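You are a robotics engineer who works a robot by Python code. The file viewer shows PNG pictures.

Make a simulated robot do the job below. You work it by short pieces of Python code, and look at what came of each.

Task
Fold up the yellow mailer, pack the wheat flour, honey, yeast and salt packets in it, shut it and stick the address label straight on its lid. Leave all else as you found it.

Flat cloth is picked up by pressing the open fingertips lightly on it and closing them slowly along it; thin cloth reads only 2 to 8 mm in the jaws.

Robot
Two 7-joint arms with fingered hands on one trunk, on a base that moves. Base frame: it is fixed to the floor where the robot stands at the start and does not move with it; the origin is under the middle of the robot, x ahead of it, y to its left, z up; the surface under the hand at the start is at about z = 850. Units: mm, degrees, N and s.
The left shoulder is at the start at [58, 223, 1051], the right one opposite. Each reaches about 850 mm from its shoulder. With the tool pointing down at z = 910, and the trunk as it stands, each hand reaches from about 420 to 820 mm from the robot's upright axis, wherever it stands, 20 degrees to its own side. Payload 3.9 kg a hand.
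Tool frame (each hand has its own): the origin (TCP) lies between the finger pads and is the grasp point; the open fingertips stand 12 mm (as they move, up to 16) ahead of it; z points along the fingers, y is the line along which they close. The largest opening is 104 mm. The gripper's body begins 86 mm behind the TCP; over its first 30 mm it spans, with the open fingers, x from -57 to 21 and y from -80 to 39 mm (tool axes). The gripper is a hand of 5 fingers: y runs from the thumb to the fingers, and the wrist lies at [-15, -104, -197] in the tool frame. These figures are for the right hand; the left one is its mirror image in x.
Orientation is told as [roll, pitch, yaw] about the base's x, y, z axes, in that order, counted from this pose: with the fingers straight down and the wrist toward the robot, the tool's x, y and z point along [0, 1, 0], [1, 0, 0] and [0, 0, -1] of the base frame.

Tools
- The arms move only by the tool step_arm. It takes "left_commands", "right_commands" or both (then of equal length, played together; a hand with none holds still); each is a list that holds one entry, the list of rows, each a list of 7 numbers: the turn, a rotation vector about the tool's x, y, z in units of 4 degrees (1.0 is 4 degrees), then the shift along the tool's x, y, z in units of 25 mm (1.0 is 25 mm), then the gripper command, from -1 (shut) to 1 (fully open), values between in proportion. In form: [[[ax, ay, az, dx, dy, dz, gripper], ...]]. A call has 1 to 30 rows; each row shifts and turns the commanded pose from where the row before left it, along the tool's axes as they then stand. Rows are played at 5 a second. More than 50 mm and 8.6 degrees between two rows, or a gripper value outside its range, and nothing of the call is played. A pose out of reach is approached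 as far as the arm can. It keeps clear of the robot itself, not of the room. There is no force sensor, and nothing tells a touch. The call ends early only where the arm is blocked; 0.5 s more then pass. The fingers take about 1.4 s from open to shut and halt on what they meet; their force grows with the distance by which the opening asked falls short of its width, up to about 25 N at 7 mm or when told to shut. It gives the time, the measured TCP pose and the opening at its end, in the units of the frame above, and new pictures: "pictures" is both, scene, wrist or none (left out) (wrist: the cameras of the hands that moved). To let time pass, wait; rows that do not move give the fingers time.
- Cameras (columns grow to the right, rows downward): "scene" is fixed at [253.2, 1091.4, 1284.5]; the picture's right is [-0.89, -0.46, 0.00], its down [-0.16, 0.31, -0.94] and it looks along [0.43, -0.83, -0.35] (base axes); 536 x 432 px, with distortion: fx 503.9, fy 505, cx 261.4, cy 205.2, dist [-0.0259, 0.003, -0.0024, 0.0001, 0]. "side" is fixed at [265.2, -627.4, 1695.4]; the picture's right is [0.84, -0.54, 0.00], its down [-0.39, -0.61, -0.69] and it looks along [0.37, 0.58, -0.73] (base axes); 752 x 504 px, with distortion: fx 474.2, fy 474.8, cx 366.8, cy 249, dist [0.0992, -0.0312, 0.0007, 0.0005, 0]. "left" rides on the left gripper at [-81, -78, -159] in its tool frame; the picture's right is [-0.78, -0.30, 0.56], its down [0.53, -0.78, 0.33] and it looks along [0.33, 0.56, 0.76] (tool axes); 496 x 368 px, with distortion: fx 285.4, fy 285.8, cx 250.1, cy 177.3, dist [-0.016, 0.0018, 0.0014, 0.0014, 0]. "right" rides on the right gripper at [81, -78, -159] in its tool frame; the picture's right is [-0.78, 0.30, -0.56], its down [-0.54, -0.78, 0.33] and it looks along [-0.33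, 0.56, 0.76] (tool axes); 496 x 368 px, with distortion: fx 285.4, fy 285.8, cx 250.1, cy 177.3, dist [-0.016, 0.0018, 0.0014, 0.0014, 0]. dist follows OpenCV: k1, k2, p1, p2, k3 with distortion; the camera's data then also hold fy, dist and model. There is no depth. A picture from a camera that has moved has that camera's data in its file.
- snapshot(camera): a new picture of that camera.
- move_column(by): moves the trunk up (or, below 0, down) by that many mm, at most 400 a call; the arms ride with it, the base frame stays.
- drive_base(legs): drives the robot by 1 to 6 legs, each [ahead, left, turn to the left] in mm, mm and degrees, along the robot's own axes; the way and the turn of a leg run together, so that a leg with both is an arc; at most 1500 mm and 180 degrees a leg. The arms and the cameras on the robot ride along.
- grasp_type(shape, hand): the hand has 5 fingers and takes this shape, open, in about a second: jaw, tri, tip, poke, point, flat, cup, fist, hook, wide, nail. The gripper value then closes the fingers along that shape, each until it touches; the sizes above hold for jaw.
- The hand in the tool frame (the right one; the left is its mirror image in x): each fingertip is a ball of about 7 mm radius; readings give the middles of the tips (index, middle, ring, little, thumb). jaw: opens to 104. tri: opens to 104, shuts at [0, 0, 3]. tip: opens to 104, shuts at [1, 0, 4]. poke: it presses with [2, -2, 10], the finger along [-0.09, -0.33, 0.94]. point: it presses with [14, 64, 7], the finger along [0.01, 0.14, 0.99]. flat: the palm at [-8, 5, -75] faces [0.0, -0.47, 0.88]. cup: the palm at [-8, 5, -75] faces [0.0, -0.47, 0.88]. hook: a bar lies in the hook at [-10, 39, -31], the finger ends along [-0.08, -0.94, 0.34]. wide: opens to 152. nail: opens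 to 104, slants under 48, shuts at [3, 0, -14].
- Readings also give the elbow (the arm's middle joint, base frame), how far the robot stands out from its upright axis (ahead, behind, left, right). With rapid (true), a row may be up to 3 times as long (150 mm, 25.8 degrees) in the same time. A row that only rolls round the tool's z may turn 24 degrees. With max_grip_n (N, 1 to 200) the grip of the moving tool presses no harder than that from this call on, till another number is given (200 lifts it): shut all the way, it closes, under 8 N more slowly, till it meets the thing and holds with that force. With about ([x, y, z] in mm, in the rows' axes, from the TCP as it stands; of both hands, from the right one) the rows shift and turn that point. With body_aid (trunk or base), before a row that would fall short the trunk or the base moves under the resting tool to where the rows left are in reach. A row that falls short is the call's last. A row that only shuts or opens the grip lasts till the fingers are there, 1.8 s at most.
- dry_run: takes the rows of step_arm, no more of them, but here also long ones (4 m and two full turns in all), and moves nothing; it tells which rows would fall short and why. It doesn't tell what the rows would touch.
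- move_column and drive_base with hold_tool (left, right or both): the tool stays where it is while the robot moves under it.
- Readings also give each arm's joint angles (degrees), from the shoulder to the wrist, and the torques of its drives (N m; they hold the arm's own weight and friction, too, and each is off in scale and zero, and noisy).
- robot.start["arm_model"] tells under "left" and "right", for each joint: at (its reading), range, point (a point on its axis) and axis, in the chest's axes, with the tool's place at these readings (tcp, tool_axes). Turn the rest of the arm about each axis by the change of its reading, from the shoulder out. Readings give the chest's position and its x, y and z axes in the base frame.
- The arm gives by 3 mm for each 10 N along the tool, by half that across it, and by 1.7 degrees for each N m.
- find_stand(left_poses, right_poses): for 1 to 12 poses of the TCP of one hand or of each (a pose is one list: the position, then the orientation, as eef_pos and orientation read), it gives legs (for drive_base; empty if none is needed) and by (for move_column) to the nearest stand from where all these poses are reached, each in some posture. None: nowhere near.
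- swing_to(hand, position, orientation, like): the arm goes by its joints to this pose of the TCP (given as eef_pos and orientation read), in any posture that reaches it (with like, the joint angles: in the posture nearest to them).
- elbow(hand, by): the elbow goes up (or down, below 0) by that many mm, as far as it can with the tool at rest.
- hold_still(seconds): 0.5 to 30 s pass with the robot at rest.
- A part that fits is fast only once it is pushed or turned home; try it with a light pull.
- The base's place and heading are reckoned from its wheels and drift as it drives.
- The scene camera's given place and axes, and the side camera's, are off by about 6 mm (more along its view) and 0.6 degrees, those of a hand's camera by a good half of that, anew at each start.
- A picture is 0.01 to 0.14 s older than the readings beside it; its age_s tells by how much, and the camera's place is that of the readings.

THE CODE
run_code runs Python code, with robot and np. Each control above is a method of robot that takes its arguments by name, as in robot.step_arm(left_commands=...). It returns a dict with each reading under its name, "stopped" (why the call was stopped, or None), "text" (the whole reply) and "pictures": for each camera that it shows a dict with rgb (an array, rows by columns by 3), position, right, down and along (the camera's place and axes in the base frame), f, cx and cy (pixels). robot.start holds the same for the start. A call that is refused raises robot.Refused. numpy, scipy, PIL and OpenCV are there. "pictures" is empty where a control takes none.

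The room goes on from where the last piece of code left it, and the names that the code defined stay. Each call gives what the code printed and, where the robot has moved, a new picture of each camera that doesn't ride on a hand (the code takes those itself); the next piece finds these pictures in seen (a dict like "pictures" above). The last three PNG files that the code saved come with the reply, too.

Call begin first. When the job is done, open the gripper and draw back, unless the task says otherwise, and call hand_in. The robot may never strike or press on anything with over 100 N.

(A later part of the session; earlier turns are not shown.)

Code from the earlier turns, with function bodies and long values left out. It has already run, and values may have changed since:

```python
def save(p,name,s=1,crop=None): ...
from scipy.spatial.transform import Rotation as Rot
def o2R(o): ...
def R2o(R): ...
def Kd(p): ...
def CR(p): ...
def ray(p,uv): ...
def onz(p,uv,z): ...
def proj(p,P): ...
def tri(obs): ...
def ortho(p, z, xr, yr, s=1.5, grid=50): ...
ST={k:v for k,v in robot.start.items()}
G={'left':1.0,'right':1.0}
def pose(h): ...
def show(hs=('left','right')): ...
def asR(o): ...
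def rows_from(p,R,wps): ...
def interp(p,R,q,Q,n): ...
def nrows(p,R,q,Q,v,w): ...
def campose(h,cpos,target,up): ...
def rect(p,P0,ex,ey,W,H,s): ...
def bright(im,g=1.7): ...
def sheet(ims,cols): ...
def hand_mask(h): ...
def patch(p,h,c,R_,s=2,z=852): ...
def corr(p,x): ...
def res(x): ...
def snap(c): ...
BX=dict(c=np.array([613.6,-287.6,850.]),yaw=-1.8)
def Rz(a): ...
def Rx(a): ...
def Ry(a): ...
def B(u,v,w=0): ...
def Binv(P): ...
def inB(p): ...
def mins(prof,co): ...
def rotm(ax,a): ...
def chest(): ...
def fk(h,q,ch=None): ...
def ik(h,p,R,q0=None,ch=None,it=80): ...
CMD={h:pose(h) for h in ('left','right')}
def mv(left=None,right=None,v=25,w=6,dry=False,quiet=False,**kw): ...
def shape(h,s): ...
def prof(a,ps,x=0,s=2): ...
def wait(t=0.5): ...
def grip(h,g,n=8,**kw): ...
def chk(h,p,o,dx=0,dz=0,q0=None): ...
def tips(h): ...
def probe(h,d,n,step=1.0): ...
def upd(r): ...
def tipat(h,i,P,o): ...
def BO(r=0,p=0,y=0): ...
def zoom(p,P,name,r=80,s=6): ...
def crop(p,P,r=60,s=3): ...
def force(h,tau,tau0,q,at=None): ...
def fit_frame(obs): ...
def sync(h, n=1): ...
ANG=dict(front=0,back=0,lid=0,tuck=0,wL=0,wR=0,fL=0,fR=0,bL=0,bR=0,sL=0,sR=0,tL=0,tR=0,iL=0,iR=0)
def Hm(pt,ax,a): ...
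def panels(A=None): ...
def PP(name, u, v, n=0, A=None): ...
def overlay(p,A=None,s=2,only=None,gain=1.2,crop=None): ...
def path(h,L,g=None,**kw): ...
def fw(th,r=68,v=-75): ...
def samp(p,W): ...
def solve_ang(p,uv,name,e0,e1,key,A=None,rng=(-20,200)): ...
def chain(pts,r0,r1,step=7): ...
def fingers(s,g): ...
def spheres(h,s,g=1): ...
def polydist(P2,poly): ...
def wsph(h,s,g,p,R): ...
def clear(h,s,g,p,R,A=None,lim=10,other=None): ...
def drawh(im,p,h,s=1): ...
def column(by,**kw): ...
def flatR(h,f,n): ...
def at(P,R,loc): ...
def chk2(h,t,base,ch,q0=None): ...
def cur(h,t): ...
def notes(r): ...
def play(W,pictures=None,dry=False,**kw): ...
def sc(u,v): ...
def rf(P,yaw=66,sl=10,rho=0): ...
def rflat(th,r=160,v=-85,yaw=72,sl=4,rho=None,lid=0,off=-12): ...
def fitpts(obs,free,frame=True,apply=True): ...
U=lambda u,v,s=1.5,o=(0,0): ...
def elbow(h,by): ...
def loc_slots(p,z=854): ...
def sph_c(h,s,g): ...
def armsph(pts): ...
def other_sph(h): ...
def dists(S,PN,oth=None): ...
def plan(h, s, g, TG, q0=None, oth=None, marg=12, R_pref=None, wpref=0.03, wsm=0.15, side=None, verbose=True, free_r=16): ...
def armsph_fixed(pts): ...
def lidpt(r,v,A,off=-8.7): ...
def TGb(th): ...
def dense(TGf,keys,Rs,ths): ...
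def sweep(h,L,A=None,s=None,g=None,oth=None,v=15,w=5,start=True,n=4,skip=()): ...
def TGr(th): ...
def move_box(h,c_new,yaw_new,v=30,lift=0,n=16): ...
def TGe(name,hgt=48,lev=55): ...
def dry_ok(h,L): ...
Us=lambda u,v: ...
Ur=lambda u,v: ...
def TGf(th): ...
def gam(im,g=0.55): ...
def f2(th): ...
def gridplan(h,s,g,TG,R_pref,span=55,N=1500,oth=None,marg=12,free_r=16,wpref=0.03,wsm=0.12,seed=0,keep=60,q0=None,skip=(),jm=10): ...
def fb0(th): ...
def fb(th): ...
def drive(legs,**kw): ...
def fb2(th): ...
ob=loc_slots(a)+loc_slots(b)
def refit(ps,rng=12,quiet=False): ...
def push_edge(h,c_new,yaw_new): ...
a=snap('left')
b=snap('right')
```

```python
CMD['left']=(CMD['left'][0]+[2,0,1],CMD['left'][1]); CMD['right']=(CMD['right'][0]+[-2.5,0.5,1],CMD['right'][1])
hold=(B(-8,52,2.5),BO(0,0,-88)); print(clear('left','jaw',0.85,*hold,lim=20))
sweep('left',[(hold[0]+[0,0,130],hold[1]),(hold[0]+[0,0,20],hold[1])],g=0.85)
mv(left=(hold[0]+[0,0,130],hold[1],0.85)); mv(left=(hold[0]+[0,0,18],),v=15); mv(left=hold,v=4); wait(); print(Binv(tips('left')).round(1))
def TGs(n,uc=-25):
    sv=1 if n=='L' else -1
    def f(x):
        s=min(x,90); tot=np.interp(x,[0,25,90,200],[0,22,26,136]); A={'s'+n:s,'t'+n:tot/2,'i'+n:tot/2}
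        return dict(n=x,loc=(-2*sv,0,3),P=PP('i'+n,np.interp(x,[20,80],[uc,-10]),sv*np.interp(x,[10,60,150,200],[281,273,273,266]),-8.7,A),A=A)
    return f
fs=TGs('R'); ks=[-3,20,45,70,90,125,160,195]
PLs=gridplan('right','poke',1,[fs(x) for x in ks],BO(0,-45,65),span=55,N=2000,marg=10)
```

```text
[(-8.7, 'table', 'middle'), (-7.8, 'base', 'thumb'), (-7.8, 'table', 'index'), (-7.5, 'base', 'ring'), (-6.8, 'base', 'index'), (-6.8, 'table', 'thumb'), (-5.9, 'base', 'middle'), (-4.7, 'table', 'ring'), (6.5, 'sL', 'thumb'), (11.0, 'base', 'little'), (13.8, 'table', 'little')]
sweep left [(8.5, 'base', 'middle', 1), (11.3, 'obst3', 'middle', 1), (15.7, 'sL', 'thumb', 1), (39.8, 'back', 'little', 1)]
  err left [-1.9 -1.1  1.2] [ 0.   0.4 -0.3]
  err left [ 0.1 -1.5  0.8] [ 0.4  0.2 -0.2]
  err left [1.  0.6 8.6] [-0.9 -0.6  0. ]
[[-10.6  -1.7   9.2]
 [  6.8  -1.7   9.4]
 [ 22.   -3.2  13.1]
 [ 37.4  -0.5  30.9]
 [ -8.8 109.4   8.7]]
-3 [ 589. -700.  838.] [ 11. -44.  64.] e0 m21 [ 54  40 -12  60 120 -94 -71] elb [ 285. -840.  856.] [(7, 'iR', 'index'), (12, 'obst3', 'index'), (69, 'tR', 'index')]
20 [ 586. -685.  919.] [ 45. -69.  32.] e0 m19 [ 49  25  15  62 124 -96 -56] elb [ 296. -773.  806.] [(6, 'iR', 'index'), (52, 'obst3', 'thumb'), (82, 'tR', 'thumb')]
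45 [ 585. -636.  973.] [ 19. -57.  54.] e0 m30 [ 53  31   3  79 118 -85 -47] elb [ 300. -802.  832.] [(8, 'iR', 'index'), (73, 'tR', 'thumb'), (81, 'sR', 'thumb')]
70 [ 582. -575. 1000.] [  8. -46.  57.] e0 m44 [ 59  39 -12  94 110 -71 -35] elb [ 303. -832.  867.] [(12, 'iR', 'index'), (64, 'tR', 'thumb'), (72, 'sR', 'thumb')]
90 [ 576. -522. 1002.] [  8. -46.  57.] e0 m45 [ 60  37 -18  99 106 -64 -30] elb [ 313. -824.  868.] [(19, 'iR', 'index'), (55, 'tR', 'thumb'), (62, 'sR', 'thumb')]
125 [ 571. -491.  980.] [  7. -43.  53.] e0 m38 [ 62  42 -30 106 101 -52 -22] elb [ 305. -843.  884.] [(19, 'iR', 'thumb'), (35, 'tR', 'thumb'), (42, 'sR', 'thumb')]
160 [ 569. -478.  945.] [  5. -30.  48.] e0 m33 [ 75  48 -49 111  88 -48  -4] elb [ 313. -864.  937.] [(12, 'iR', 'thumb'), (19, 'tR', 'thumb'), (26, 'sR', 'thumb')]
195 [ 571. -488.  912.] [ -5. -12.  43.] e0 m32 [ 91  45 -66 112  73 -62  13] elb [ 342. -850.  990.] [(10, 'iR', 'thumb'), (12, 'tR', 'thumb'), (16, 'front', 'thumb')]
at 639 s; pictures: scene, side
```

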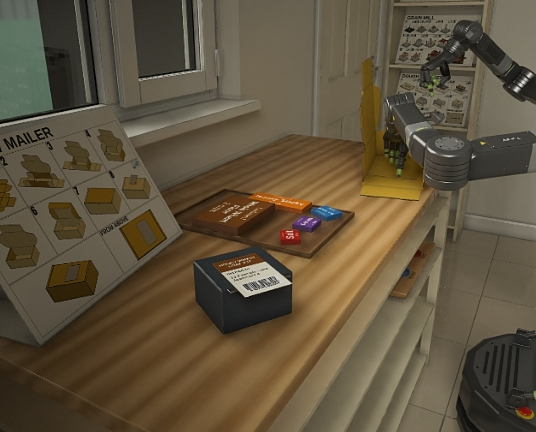

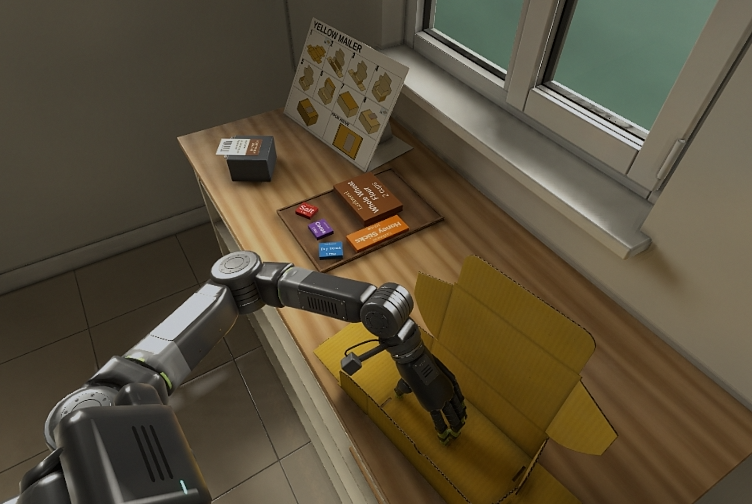

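```python
def flat_side(n,yaw,sl,roll=0):
    h='right' if n=='R' else 'left'; s=1 if n=='R' else -1
    f=np.array([np.cos(np.radians(yaw))*np.cos(np.radians(sl)),s*np.sin(np.radians(yaw))*np.cos(np.radians(sl)),-np.sin(np.radians(sl))])
    nn=np.cross(f,np.cross([0,0,-1.],f)); nn=Rot.from_rotvec(f*roll*s,degrees=True).apply(nn)
    return flatR(h,f,nn)
def TGs(n,u0=-25):
    sv=1 if n=='L' else -1
    def f(x):
        s=min(x,90); tot=np.interp(x,[0,25,90,200],[0,22,26,136]); A={'s'+n:s,'t'+n:tot/2,'i'+n:tot/2}
        P=PP('i'+n,np.interp(x,[20,80],[u0,0]),sv*np.interp(x,[10,50,150,200],[281,270,270,264]),-8.7,A)
        R=flat_side(n,np.interp(x,[0,70],[72,84]),np.interp(x,[-3,20,50,90,160,200],[-4,-4,0,12,42,68]))
        return dict(n=x,loc=(12*sv,106,-19),P=P,A=A,R=R)
    return f
fs=TGs('R'); tp=lambda t:(t['P']-t['R']@np.array(t['loc'],float),t['R'])
oth=('left','jaw',G['left'],*CMD['left'])
for x in (-4,10,25,50,75,90,120,150,175,195):
    t=fs(x); print(x,cur('right',tp(t))); print('    ',clear('right','flat',1,*tp(t),t['A'],lim=10,other=oth)[:7])
```

```text
-4 r [ 562. -774.  761.] e0/0 m18 q[ 52.  49. -20.  54. 118. -97. -90.] elb[ 258. -872.  872.] wr[ 546. -967.  873.]
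     [(-39.6, 'table', 'wrist'), (-38.8, 'table', 'thumb'), (-36.9, 'table', 'palm'), (-28.4, 'table', 'little'), (-26.6, 'table', 'index'), (-25.6, 'table', 'middle'), (-25.6, 'table', 'ring')]
10 r [ 564. -773.  810.] e0/0 m17 q[ 57.  51. -23.  56. 121. -98. -85.] elb[ 265. -881.  894.] wr[ 554. -966.  922.]
     [(-0.0, 'iR', 'middle'), (2.3, 'iR', 'index'), (4.9, 'iR', 'ring'), (10.0, 'table', 'wrist')]
25 r [ 566. -750.  862.] e0/0 m17 q[ 63.  52. -26.  62. 124. -98. -78.] elb[ 274. -884.  913.] wr[ 565. -942.  976.]
     [(-0.0, 'iR', 'middle'), (4.4, 'iR', 'index')]
50 r [ 575. -704.  908.] e0/0 m18 q[ 73.  50. -35.  65. 124. -97. -71.] elb[ 300. -875.  939.] wr[ 588. -889. 1033.]
     [(-0.0, 'iR', 'middle'), (6.9, 'iR', 'index')]
75 r [ 581. -651.  943.] e0/0 m20 q[ 85.  47. -46.  69. 123. -95. -64.] elb[ 328. -861.  974.] wr[ 604. -817. 1091.]
     [(-0.0, 'iR', 'middle'), (8.6, 'iR', 'index')]
90 r [ 578. -616.  950.] e0/0 m23 q[ 88.  45. -51.  75. 121. -92. -59.] elb[ 337. -854.  985.] wr[ 600. -770. 1111.]
     [(0.0, 'iR', 'middle'), (8.5, 'iR', 'index')]
120 r [ 574. -598.  956.] e0/0 m25 q[100.  44. -65.  78. 118. -90. -53.] elb[ 349. -845. 1030.] wr[ 594. -712. 1147.]
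     [(-0.0, 'iR', 'middle'), (8.0, 'iR', 'index'), (9.5, 'iR', 'ring')]
150 r [ 572. -585.  952.] e0/0 m24 q[109.  40. -77.  80. 114. -91. -48.] elb[ 361. -827. 1066.] wr[ 590. -654. 1164.]
     [(-0.0, 'iR', 'middle'), (6.9, 'iR', 'ring'), (7.1, 'iR', 'index')]
175 r [ 572. -584.  953.] e0/0 m21 q[117.  34. -87.  80. 110. -94. -45.] elb[ 372. -799. 1103.] wr[ 587. -599. 1176.]
     [(-0.0, 'iR', 'middle'), (4.6, 'iR', 'ring'), (6.4, 'iR', 'index')]
195 r [ 572. -583.  959.] e0/0 m18 q[122.  28. -96.  78. 108. -97. -42.] elb[ 380. -766. 1133.] wr[ 586. -548. 1179.]
     [(-0.0, 'iR', 'middle'), (3.0, 'iR', 'ring'), (5.9, 'iR', 'index')]
at 639 s; pictures: none, as the robot has not moved
```

```python
shape('right','flat')
st=tp(fs(-4)); dv=Rz(BX['yaw'])@[0,-1,0]; pre=(st[0]+dv*30,st[1]); pre0=(pre[0]+[0,0,90],st[1])
if sweep('right',[pre0,pre,st])>2 and dry_ok('right',interp(*CMD['right'],*pre0,8)+[pre,st]+[tp(fs(x)) for x in np.arange(0,196,15)]):
    mv(right=pre0); print(ST['right_elbow']); mv(right=pre,v=15); print(ST['right_elbow'],tips('right').round()); mv(right=st,v=6); print(ST['right_elbow'])
    i1=[overlay(snap(h),s=1.5,only=['sR','iR']) for h in ('left','right')]
    path('right',[tp(fs(x)) for x in np.arange(-2,70.1,2.5)]); wait(0.5); print(ST['right_elbow'],ST['right_fingertips'][:3])
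    i1+=[overlay(snap(h),fs(70)['A'],s=1.5,only=['sR','iR','fR','bR']) for h in ('left','right')]
    save(sheet(i1,2),'lr.png')
```

```text
sweep right [(-0.4, 'obst3', 'middle', 2), (6.8, 'iR', 'middle', 2), (61.1, 'tR', 'middle', 2), (68.8, 'sR', 'middle', 2)]
at 640 s; pictures: scene, side
```

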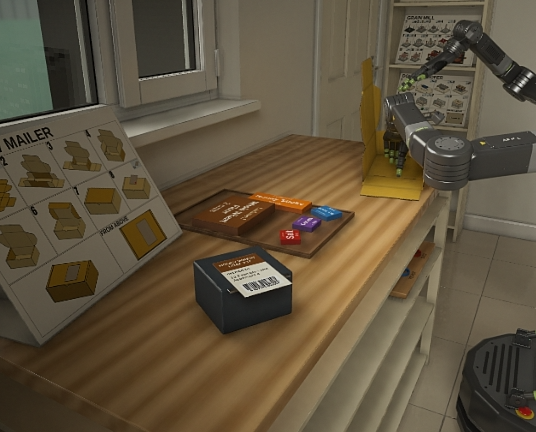

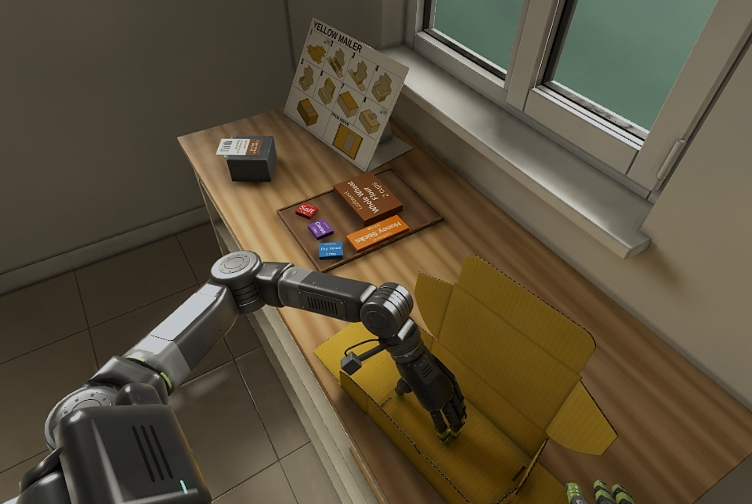

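```python
def TGs(n,u0=-42,v0=284):
    sv=1 if n=='L' else -1
    def f(x):
        s=min(x,90); tot=np.interp(x,[0,25,90,200],[0,22,26,136]); A={'s'+n:s,'t'+n:tot/2,'i'+n:tot/2}
        P=PP('i'+n,np.interp(x,[10,60],[u0,0]),sv*np.interp(x,[1,12,50,150,200],[v0,276,270,270,264]),-8.7,A)
        R=flat_side(n,np.interp(x,[0,70],[72,84]),np.interp(x,[-3,20,50,90,160,200],[-4,-4,0,12,42,68]))
        return dict(n=x,loc=(12*sv,106,-19),P=P,A=A,R=R)
    return f
fs=TGs('R')
st=tp(fs(-4)); pre=(st[0]+dv*28,st[1]); pre0=(pre[0]+[0,0,90],st[1])
if sweep('right',[pre0,pre,st])>2 and dry_ok('right',interp(*CMD['right'],*pre0,8)+[pre,st]+[tp(fs(x)) for x in np.arange(0,196,15)]):
    mv(right=pre0); print(ST['right_elbow']); mv(right=pre,v=15); print(ST['right_elbow'],tips('right').round()); mv(right=st,v=6); print(ST['right_elbow'])
    i1=[overlay(snap(h),s=1.5,only=['sR','iR']) for h in ('left','right')]
    path('right',[tp(fs(x)) for x in np.arange(-2,70.1,2.5)]); wait(0.5); print(ST['right_elbow'],ST['right_fingertips'][:3])
    i1+=[overlay(snap(h),fs(70)['A'],s=1.5,only=['sR','iR','fR','bR']) for h in ('left','right')]
    save(sheet(i1,2),'lr.png')
```

```text
sweep right [(5.2, 'obst3', 'middle', 2), (7.9, 'iR', 'middle', 2), (64.1, 'tR', 'middle', 2), (70.8, 'wR', 'middle', 0)]
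  err right [-0.2  0.  -1. ] [-0.  -0.2 -0.1]
[238.8, -919.6, 965.1]
  err right [0.6 1.  0.2] [ 0.1 -0.2 -0.1]
[250.1, -903.9, 931.8] [[ 549. -737.  827.]
 [ 574. -729.  829.]
 [ 594. -742.  833.]
 [ 613. -771.  831.]
 [ 514. -777.  830.]]
  err right [0.7 1.3 1.3] [ 0.1 -0.3 -0.2]
[236.3, -915.0, 931.1]
[319.3, -871.9, 993.6] [[11.3, 93.7, -20.4], [-10.5, 106.4, -18.9], [-32.3, 98.1, -23.8]]
at 653 s; pictures: scene, side, lr.png
```

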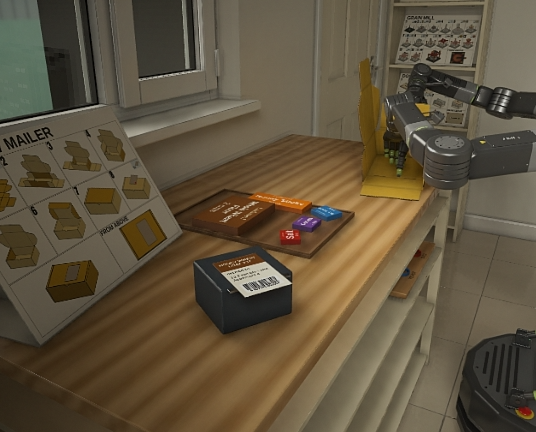

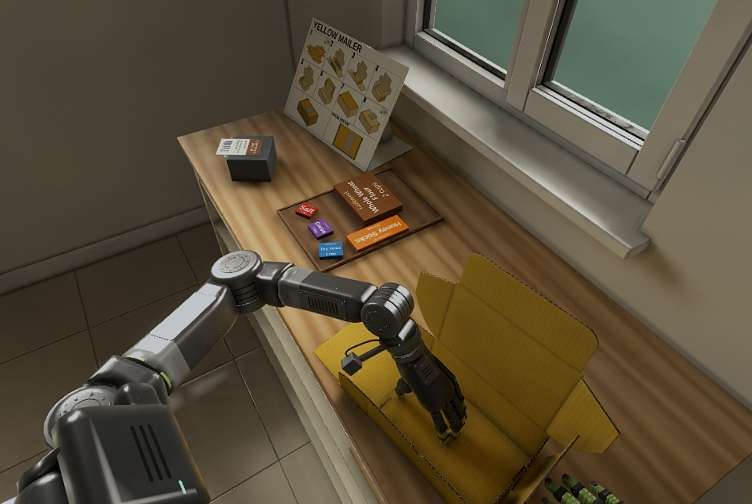

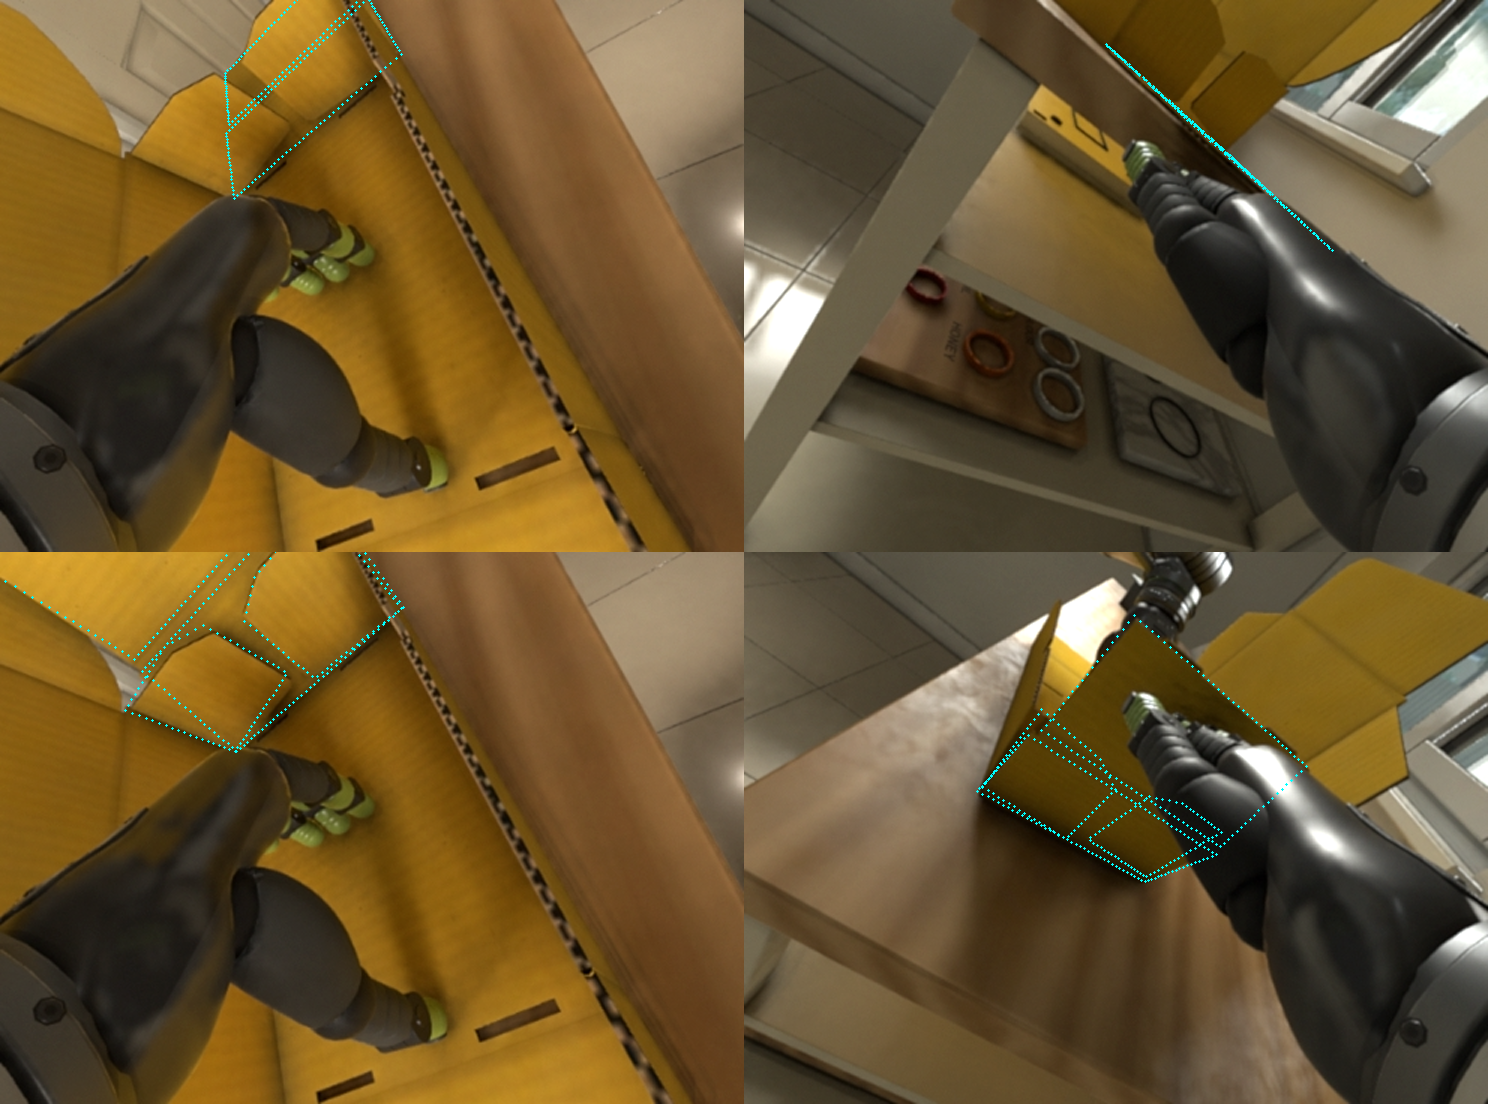

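```python
SO=['sR','iR','fR','bR']
path('right',[tp(fs(x)) for x in np.arange(72,100.1,2)]); wait(0.5)
i1=[overlay(snap(h),fs(100)['A'],s=1.5,only=SO) for h in ('left','right')]
path('right',[tp(fs(x)) for x in np.arange(104,140.1,4)]); wait(0.5); print(ST['right_elbow'],ST['right_fingertips'][:3])
i1+=[overlay(snap(h),fs(140)['A'],s=1.5,only=SO) for h in ('left','right')]
save(sheet(i1,2),'lr.png')
```

```text
[358.3, -832.8, 1048.7] [[10.0, 95.9, -25.2], [-9.9, 105.8, -19.6], [-32.3, 98.1, -23.8]]
at 663 s; pictures: scene, side, lr.png
```

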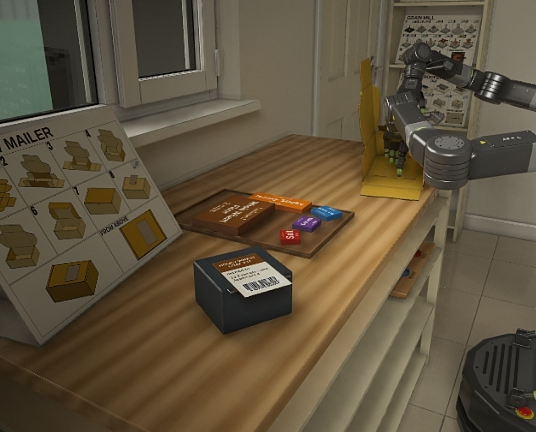

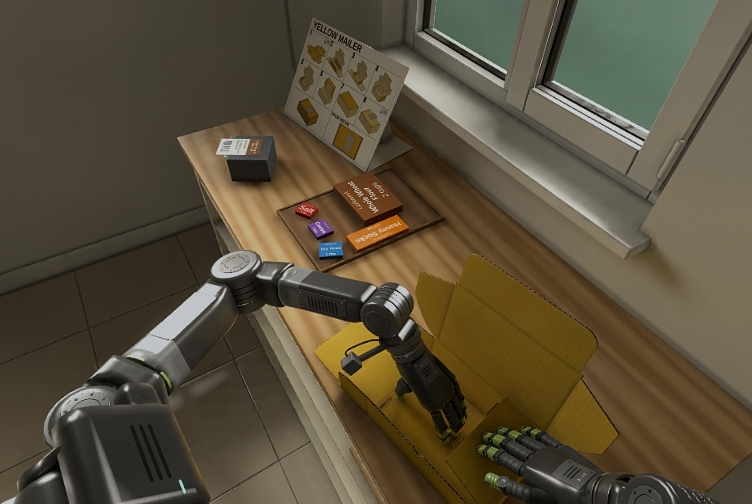

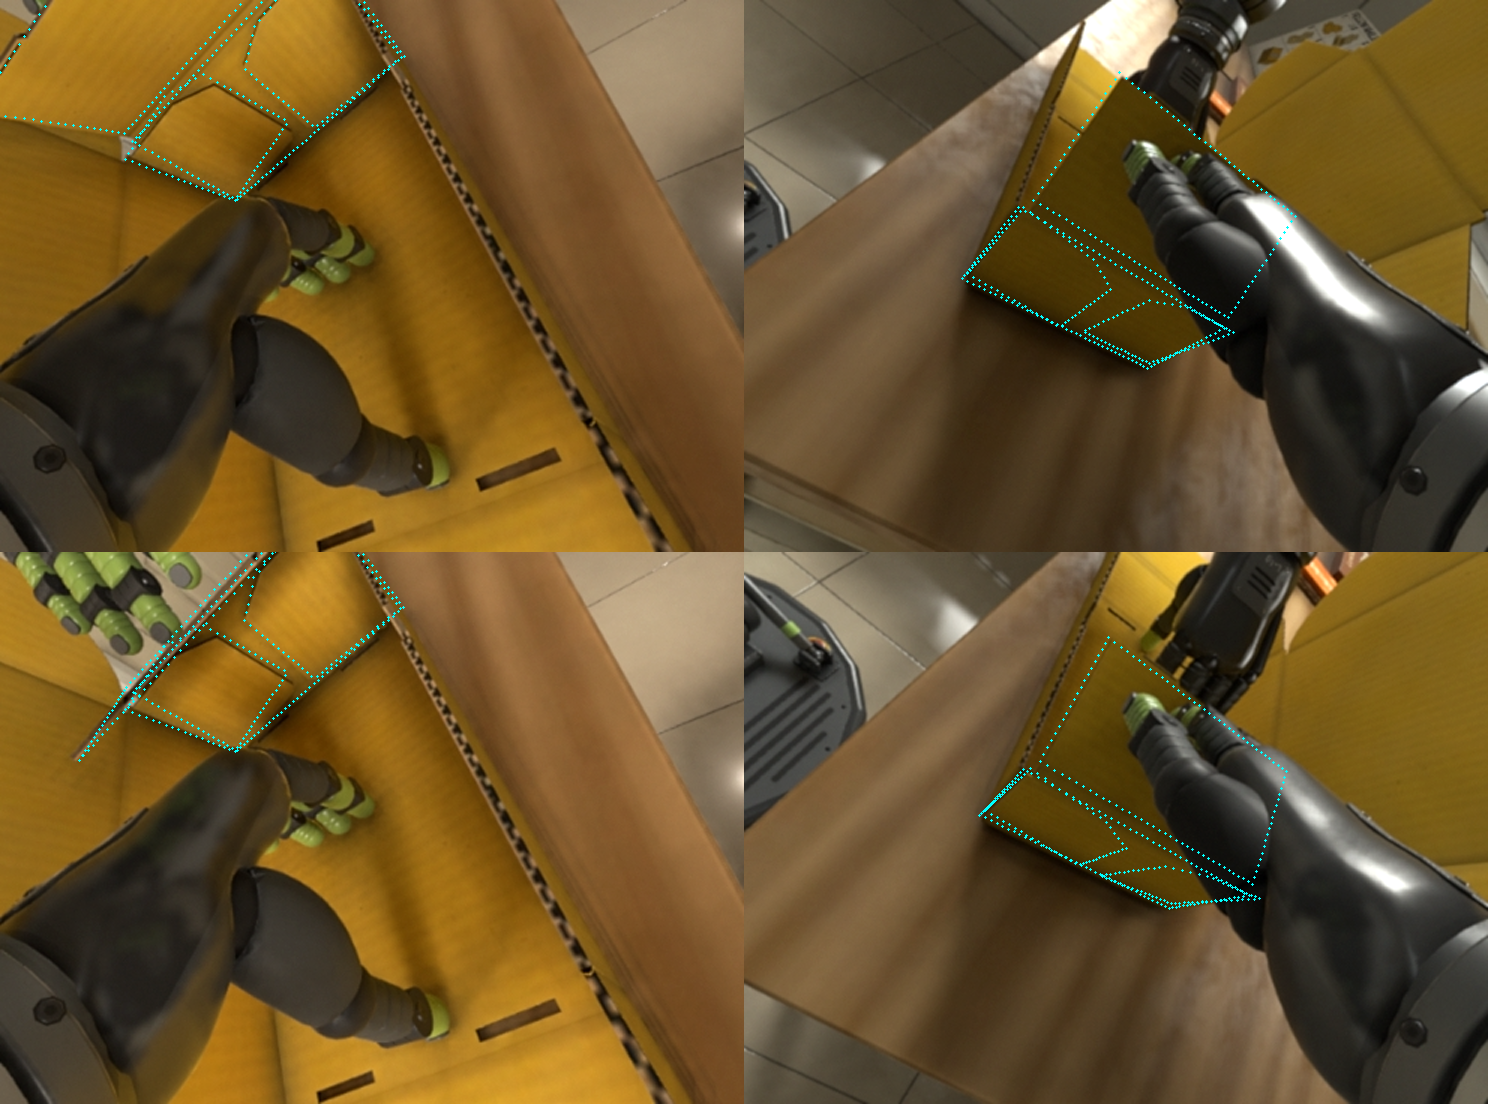

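```python
path('right',[tp(fs(x)) for x in np.arange(143,170.1,3)]); wait(0.5)
i1=[overlay(snap(h),fs(170)['A'],s=1.5,only=SO) for h in ('left','right')]
path('right',[tp(fs(x)) for x in np.arange(173,191.1,3)]); wait(0.5); print(ST['right_elbow'],ST['right_fingertips'][:3])
i1+=[overlay(snap(h),fs(191)['A'],s=1.5,only=SO) for h in ('left','right')]
save(sheet(i1,2),'lr.png')
```

```text
[391.1, -772.1, 1099.0] [[10.0, 95.9, -25.2], [-11.7, 106.1, -20.4], [-32.3, 98.1, -23.8]]
at 670 s; pictures: scene, side, lr.png
```

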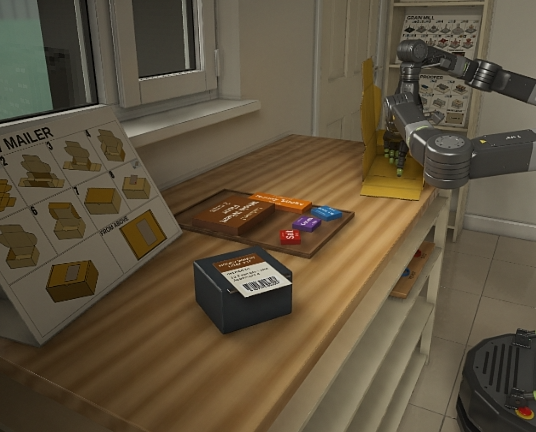

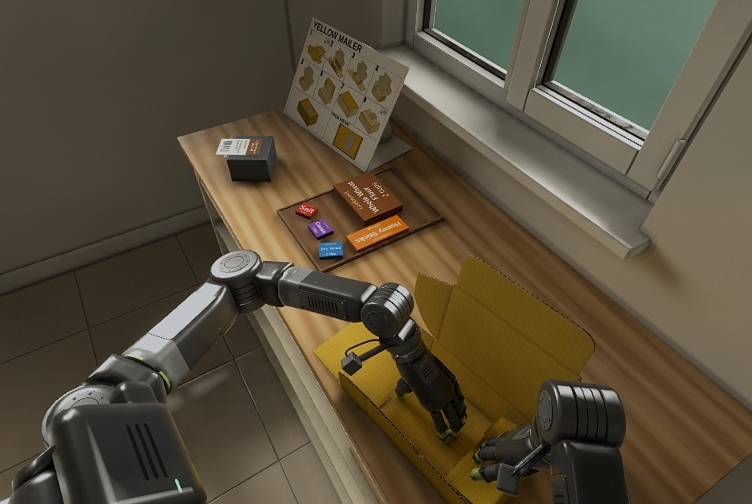

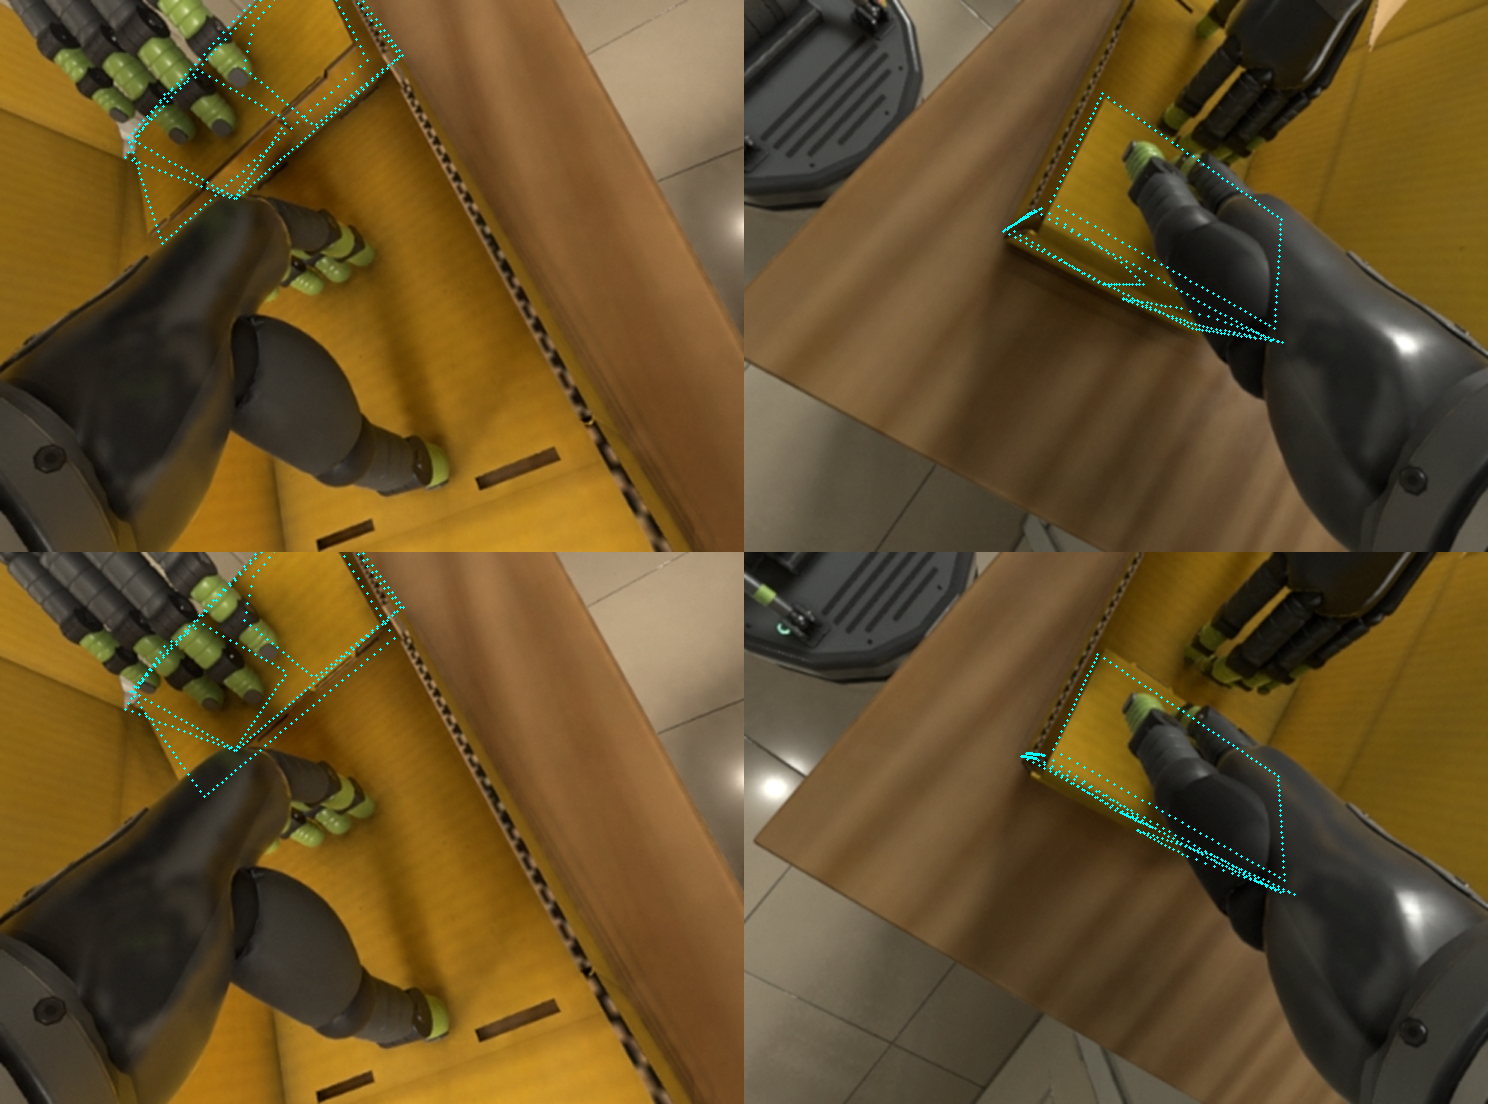

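```python
path('right',[tp(fs(x)) for x in np.arange(185,119,-6)])
mv(right=(CMD['right'][0]+Rz(9)@[0,-40,45],),v=10); mv(right=(B(-30,-230,210),BO(10,0,35)))
shape('right','jaw'); wait(1)
a=snap('left'); b=snap('right'); c=snap('side')
A=dict(sR=62,tR=45,iR=45)
save(sheet([overlay(x,A,s=1.5) for x in (a,b)],2),'lr.png'); save(overlay(c,A,s=2.5,crop=(300,240,680,504)),'s.png')
```

```text
err right [ 0.7 -1.6 -0.1] [ 0.   0.  -0.2]
  err right [ 1.8 -2.7  0.3] [ 0.2  0.2 -0.1]
at 682 s; pictures: scene, side, lr.png, s.png
```

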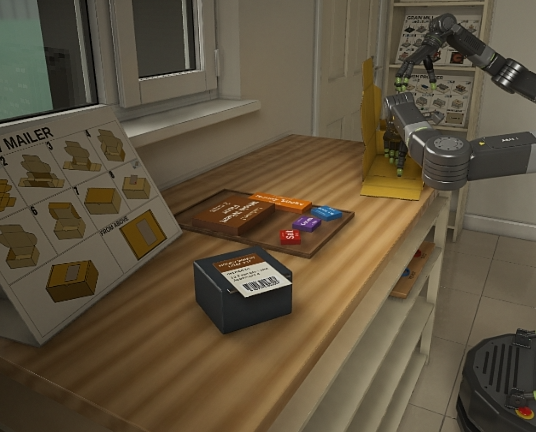

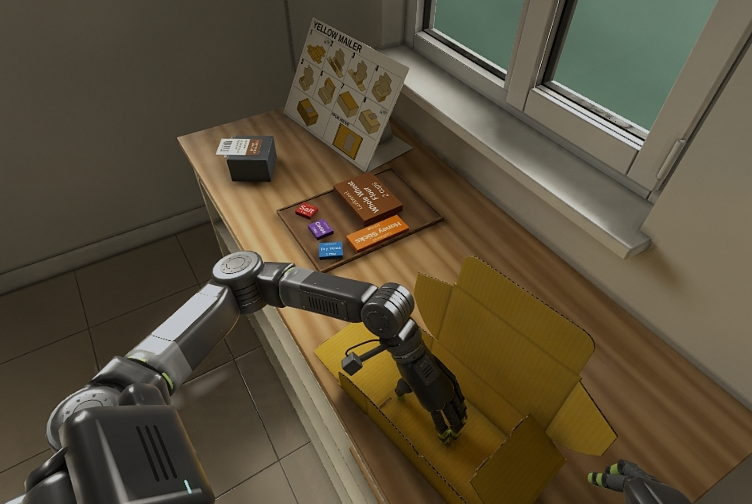

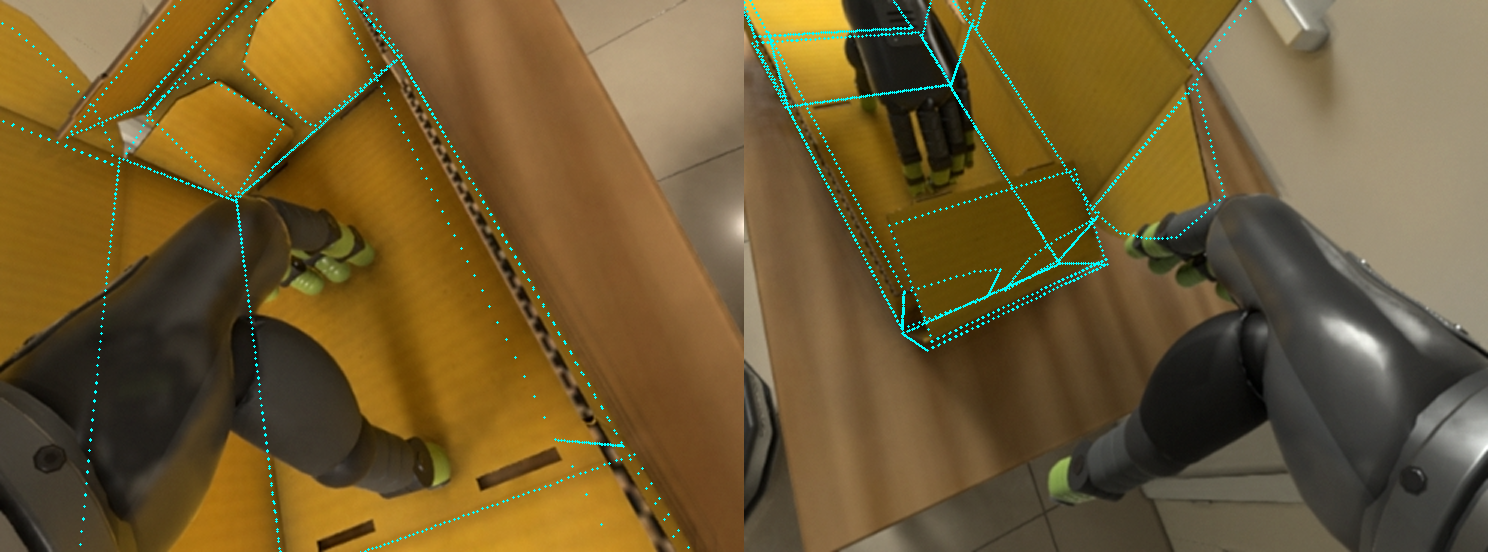

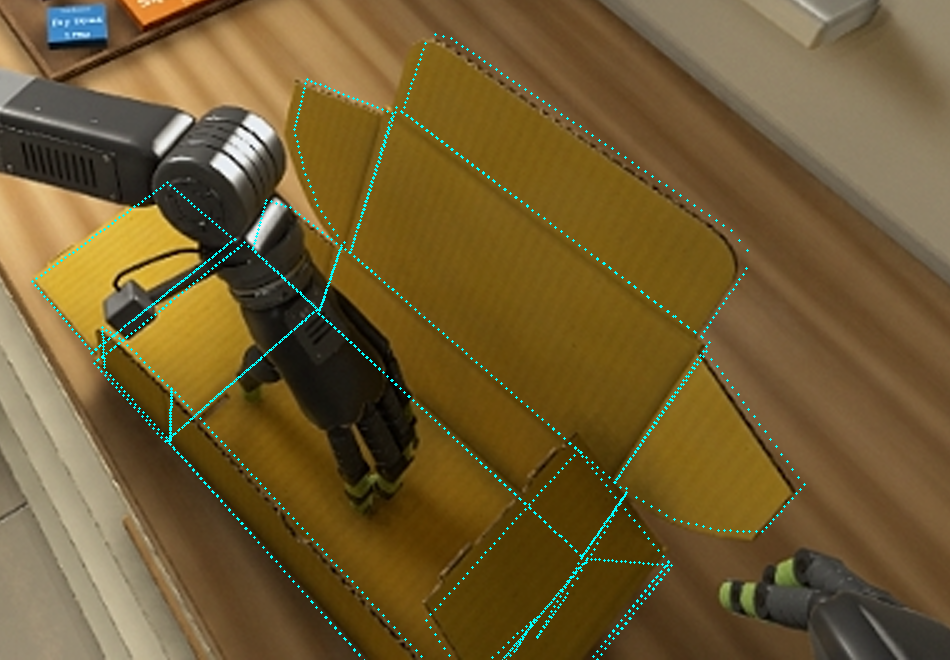

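```python
ANG.update(sR=65,tR=42,iR=43,front=86,fR=88,bR=88,back=80)
def roll_pose(n,x,stand=0,u0=-10):
    sv=1 if n=='L' else -1
    s=np.interp(x,[0,30],[65,90]); tot=np.interp(x,[0,30,120],[85,90,180]); A={'s'+n:s,'t'+n:tot/2,'i'+n:tot/2}
    rho=np.interp(tot,[90,135,180],[60,50,41]); hh=np.interp(tot,[90,135,180],[62,54,42])
    F=Binv(PP('i'+n,u0,sv*(213+rho),-8.7-stand,A)); T=Binv(PP('s'+n,u0,sv*(123.2+hh),-8.7-stand,A))
    d=F-T; w=np.linalg.norm(d)/2; pitch=-np.degrees(np.arctan2(d[2],abs(d[1])))
    R=BO(0,pitch,-sv*90); g=np.clip((w-7.5)/52*2-1,-1,1)
    return B(*((F+T)/2))-R[:,2]*3,R,g,A,pitch,w
oth=('left','jaw',G['left'],*CMD['left'])
for x,sd in ((0,10),(0,0),(15,0),(30,0),(50,0),(75,0),(100,0),(120,0)):
    p,R,g,A,pt,w=roll_pose('R',x,sd); print(x,round(pt),round(w),cur('right',(p,R))); print('    ',clear('right','jaw',g,p,R,A,lim=8,other=oth)[:8])
```

```text
0 -56 48 r [ 581. -558.  943.] e0/0 m18 q[ 63.  25. -13.  65. 124. -97. -65.] elb[ 346. -766.  858.] wr[ 629. -775.  966.]
     []
0 -53 42 r [ 580. -551.  940.] e0/0 m19 q[ 64.  26. -15.  67. 124. -96. -65.] elb[ 347. -769.  861.] wr[ 628. -767.  974.]
     [(-1.1, 'iR', 'middle'), (-0.5, 'iR', 'index'), (0.8, 'sR', 'thumb'), (3.0, 'iR', 'ring'), (6.8, 'tR', 'thumb')]
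15 -39 41 r [ 577. -531.  940.] e0/0 m24 q[ 71.  30. -28.  72. 121. -91. -61.] elb[ 356. -789.  896.] wr[ 623. -732. 1027.]
     [(-1.1, 'iR', 'middle'), (-0.5, 'iR', 'index'), (0.7, 'sR', 'thumb'), (2.9, 'iR', 'ring'), (6.4, 'tR', 'thumb')]
30 -25 41 r [ 574. -513.  935.] e0/0 m27 q[ 80.  33. -43.  76. 117. -88. -57.] elb[ 367. -799.  938.] wr[ 616. -686. 1070.]
     [(-1.1, 'iR', 'middle'), (-0.5, 'iR', 'index'), (0.7, 'sR', 'thumb'), (1.4, 'fR', 'thumb'), (2.9, 'iR', 'ring'), (5.9, 'tR', 'thumb')]
50 -14 36 r [ 574. -514.  923.] e0/0 m28 q[ 88.  35. -54.  78. 116. -87. -55.] elb[ 373. -804.  972.] wr[ 611. -658. 1090.]
     [(-1.1, 'iR', 'middle'), (-0.6, 'iR', 'index'), (0.6, 'sR', 'thumb'), (1.3, 'fR', 'thumb'), (2.8, 'iR', 'ring'), (3.6, 'tR', 'thumb')]
75 -2 29 r [ 575. -520.  911.] e0/0 m29 q[ 96.  34. -66.  79. 113. -86. -53.] elb[ 379. -802. 1008.] wr[ 606. -626. 1105.]
     [(-1.1, 'iR', 'middle'), (-0.8, 'iR', 'index'), (0.2, 'sR', 'thumb'), (0.9, 'fR', 'thumb'), (0.9, 'tR', 'thumb'), (2.4, 'iR', 'ring')]
100 5 20 r [ 576. -528.  901.] e0/0 m28 q[100.  34. -72.  79. 111. -87. -52.] elb[ 381. -800. 1024.] wr[ 604. -612. 1107.]
     [(-0.9, 'iR', 'middle'), (-0.8, 'iR', 'index'), (-0.5, 'sR', 'thumb'), (0.1, 'fR', 'thumb'), (1.3, 'tR', 'thumb'), (1.7, 'iR', 'ring')]
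120 3 13 r [ 577. -535.  897.] e0/0 m28 q[ 98.  35. -70.  79. 112. -87. -54.] elb[ 377. -806. 1015.] wr[ 606. -627. 1099.]
     [(-0.5, 'iR', 'index'), (-0.5, 'iR', 'middle'), (0.5, 'sR', 'thumb'), (0.6, 'iR', 'ring'), (1.2, 'fR', 'thumb'), (2.7, 'iR', 'little'), (6.5, 'fR', 'index'), (6.9, 'tR', 'thumb')]
at 682 s; pictures: none, as the robot has not moved
```

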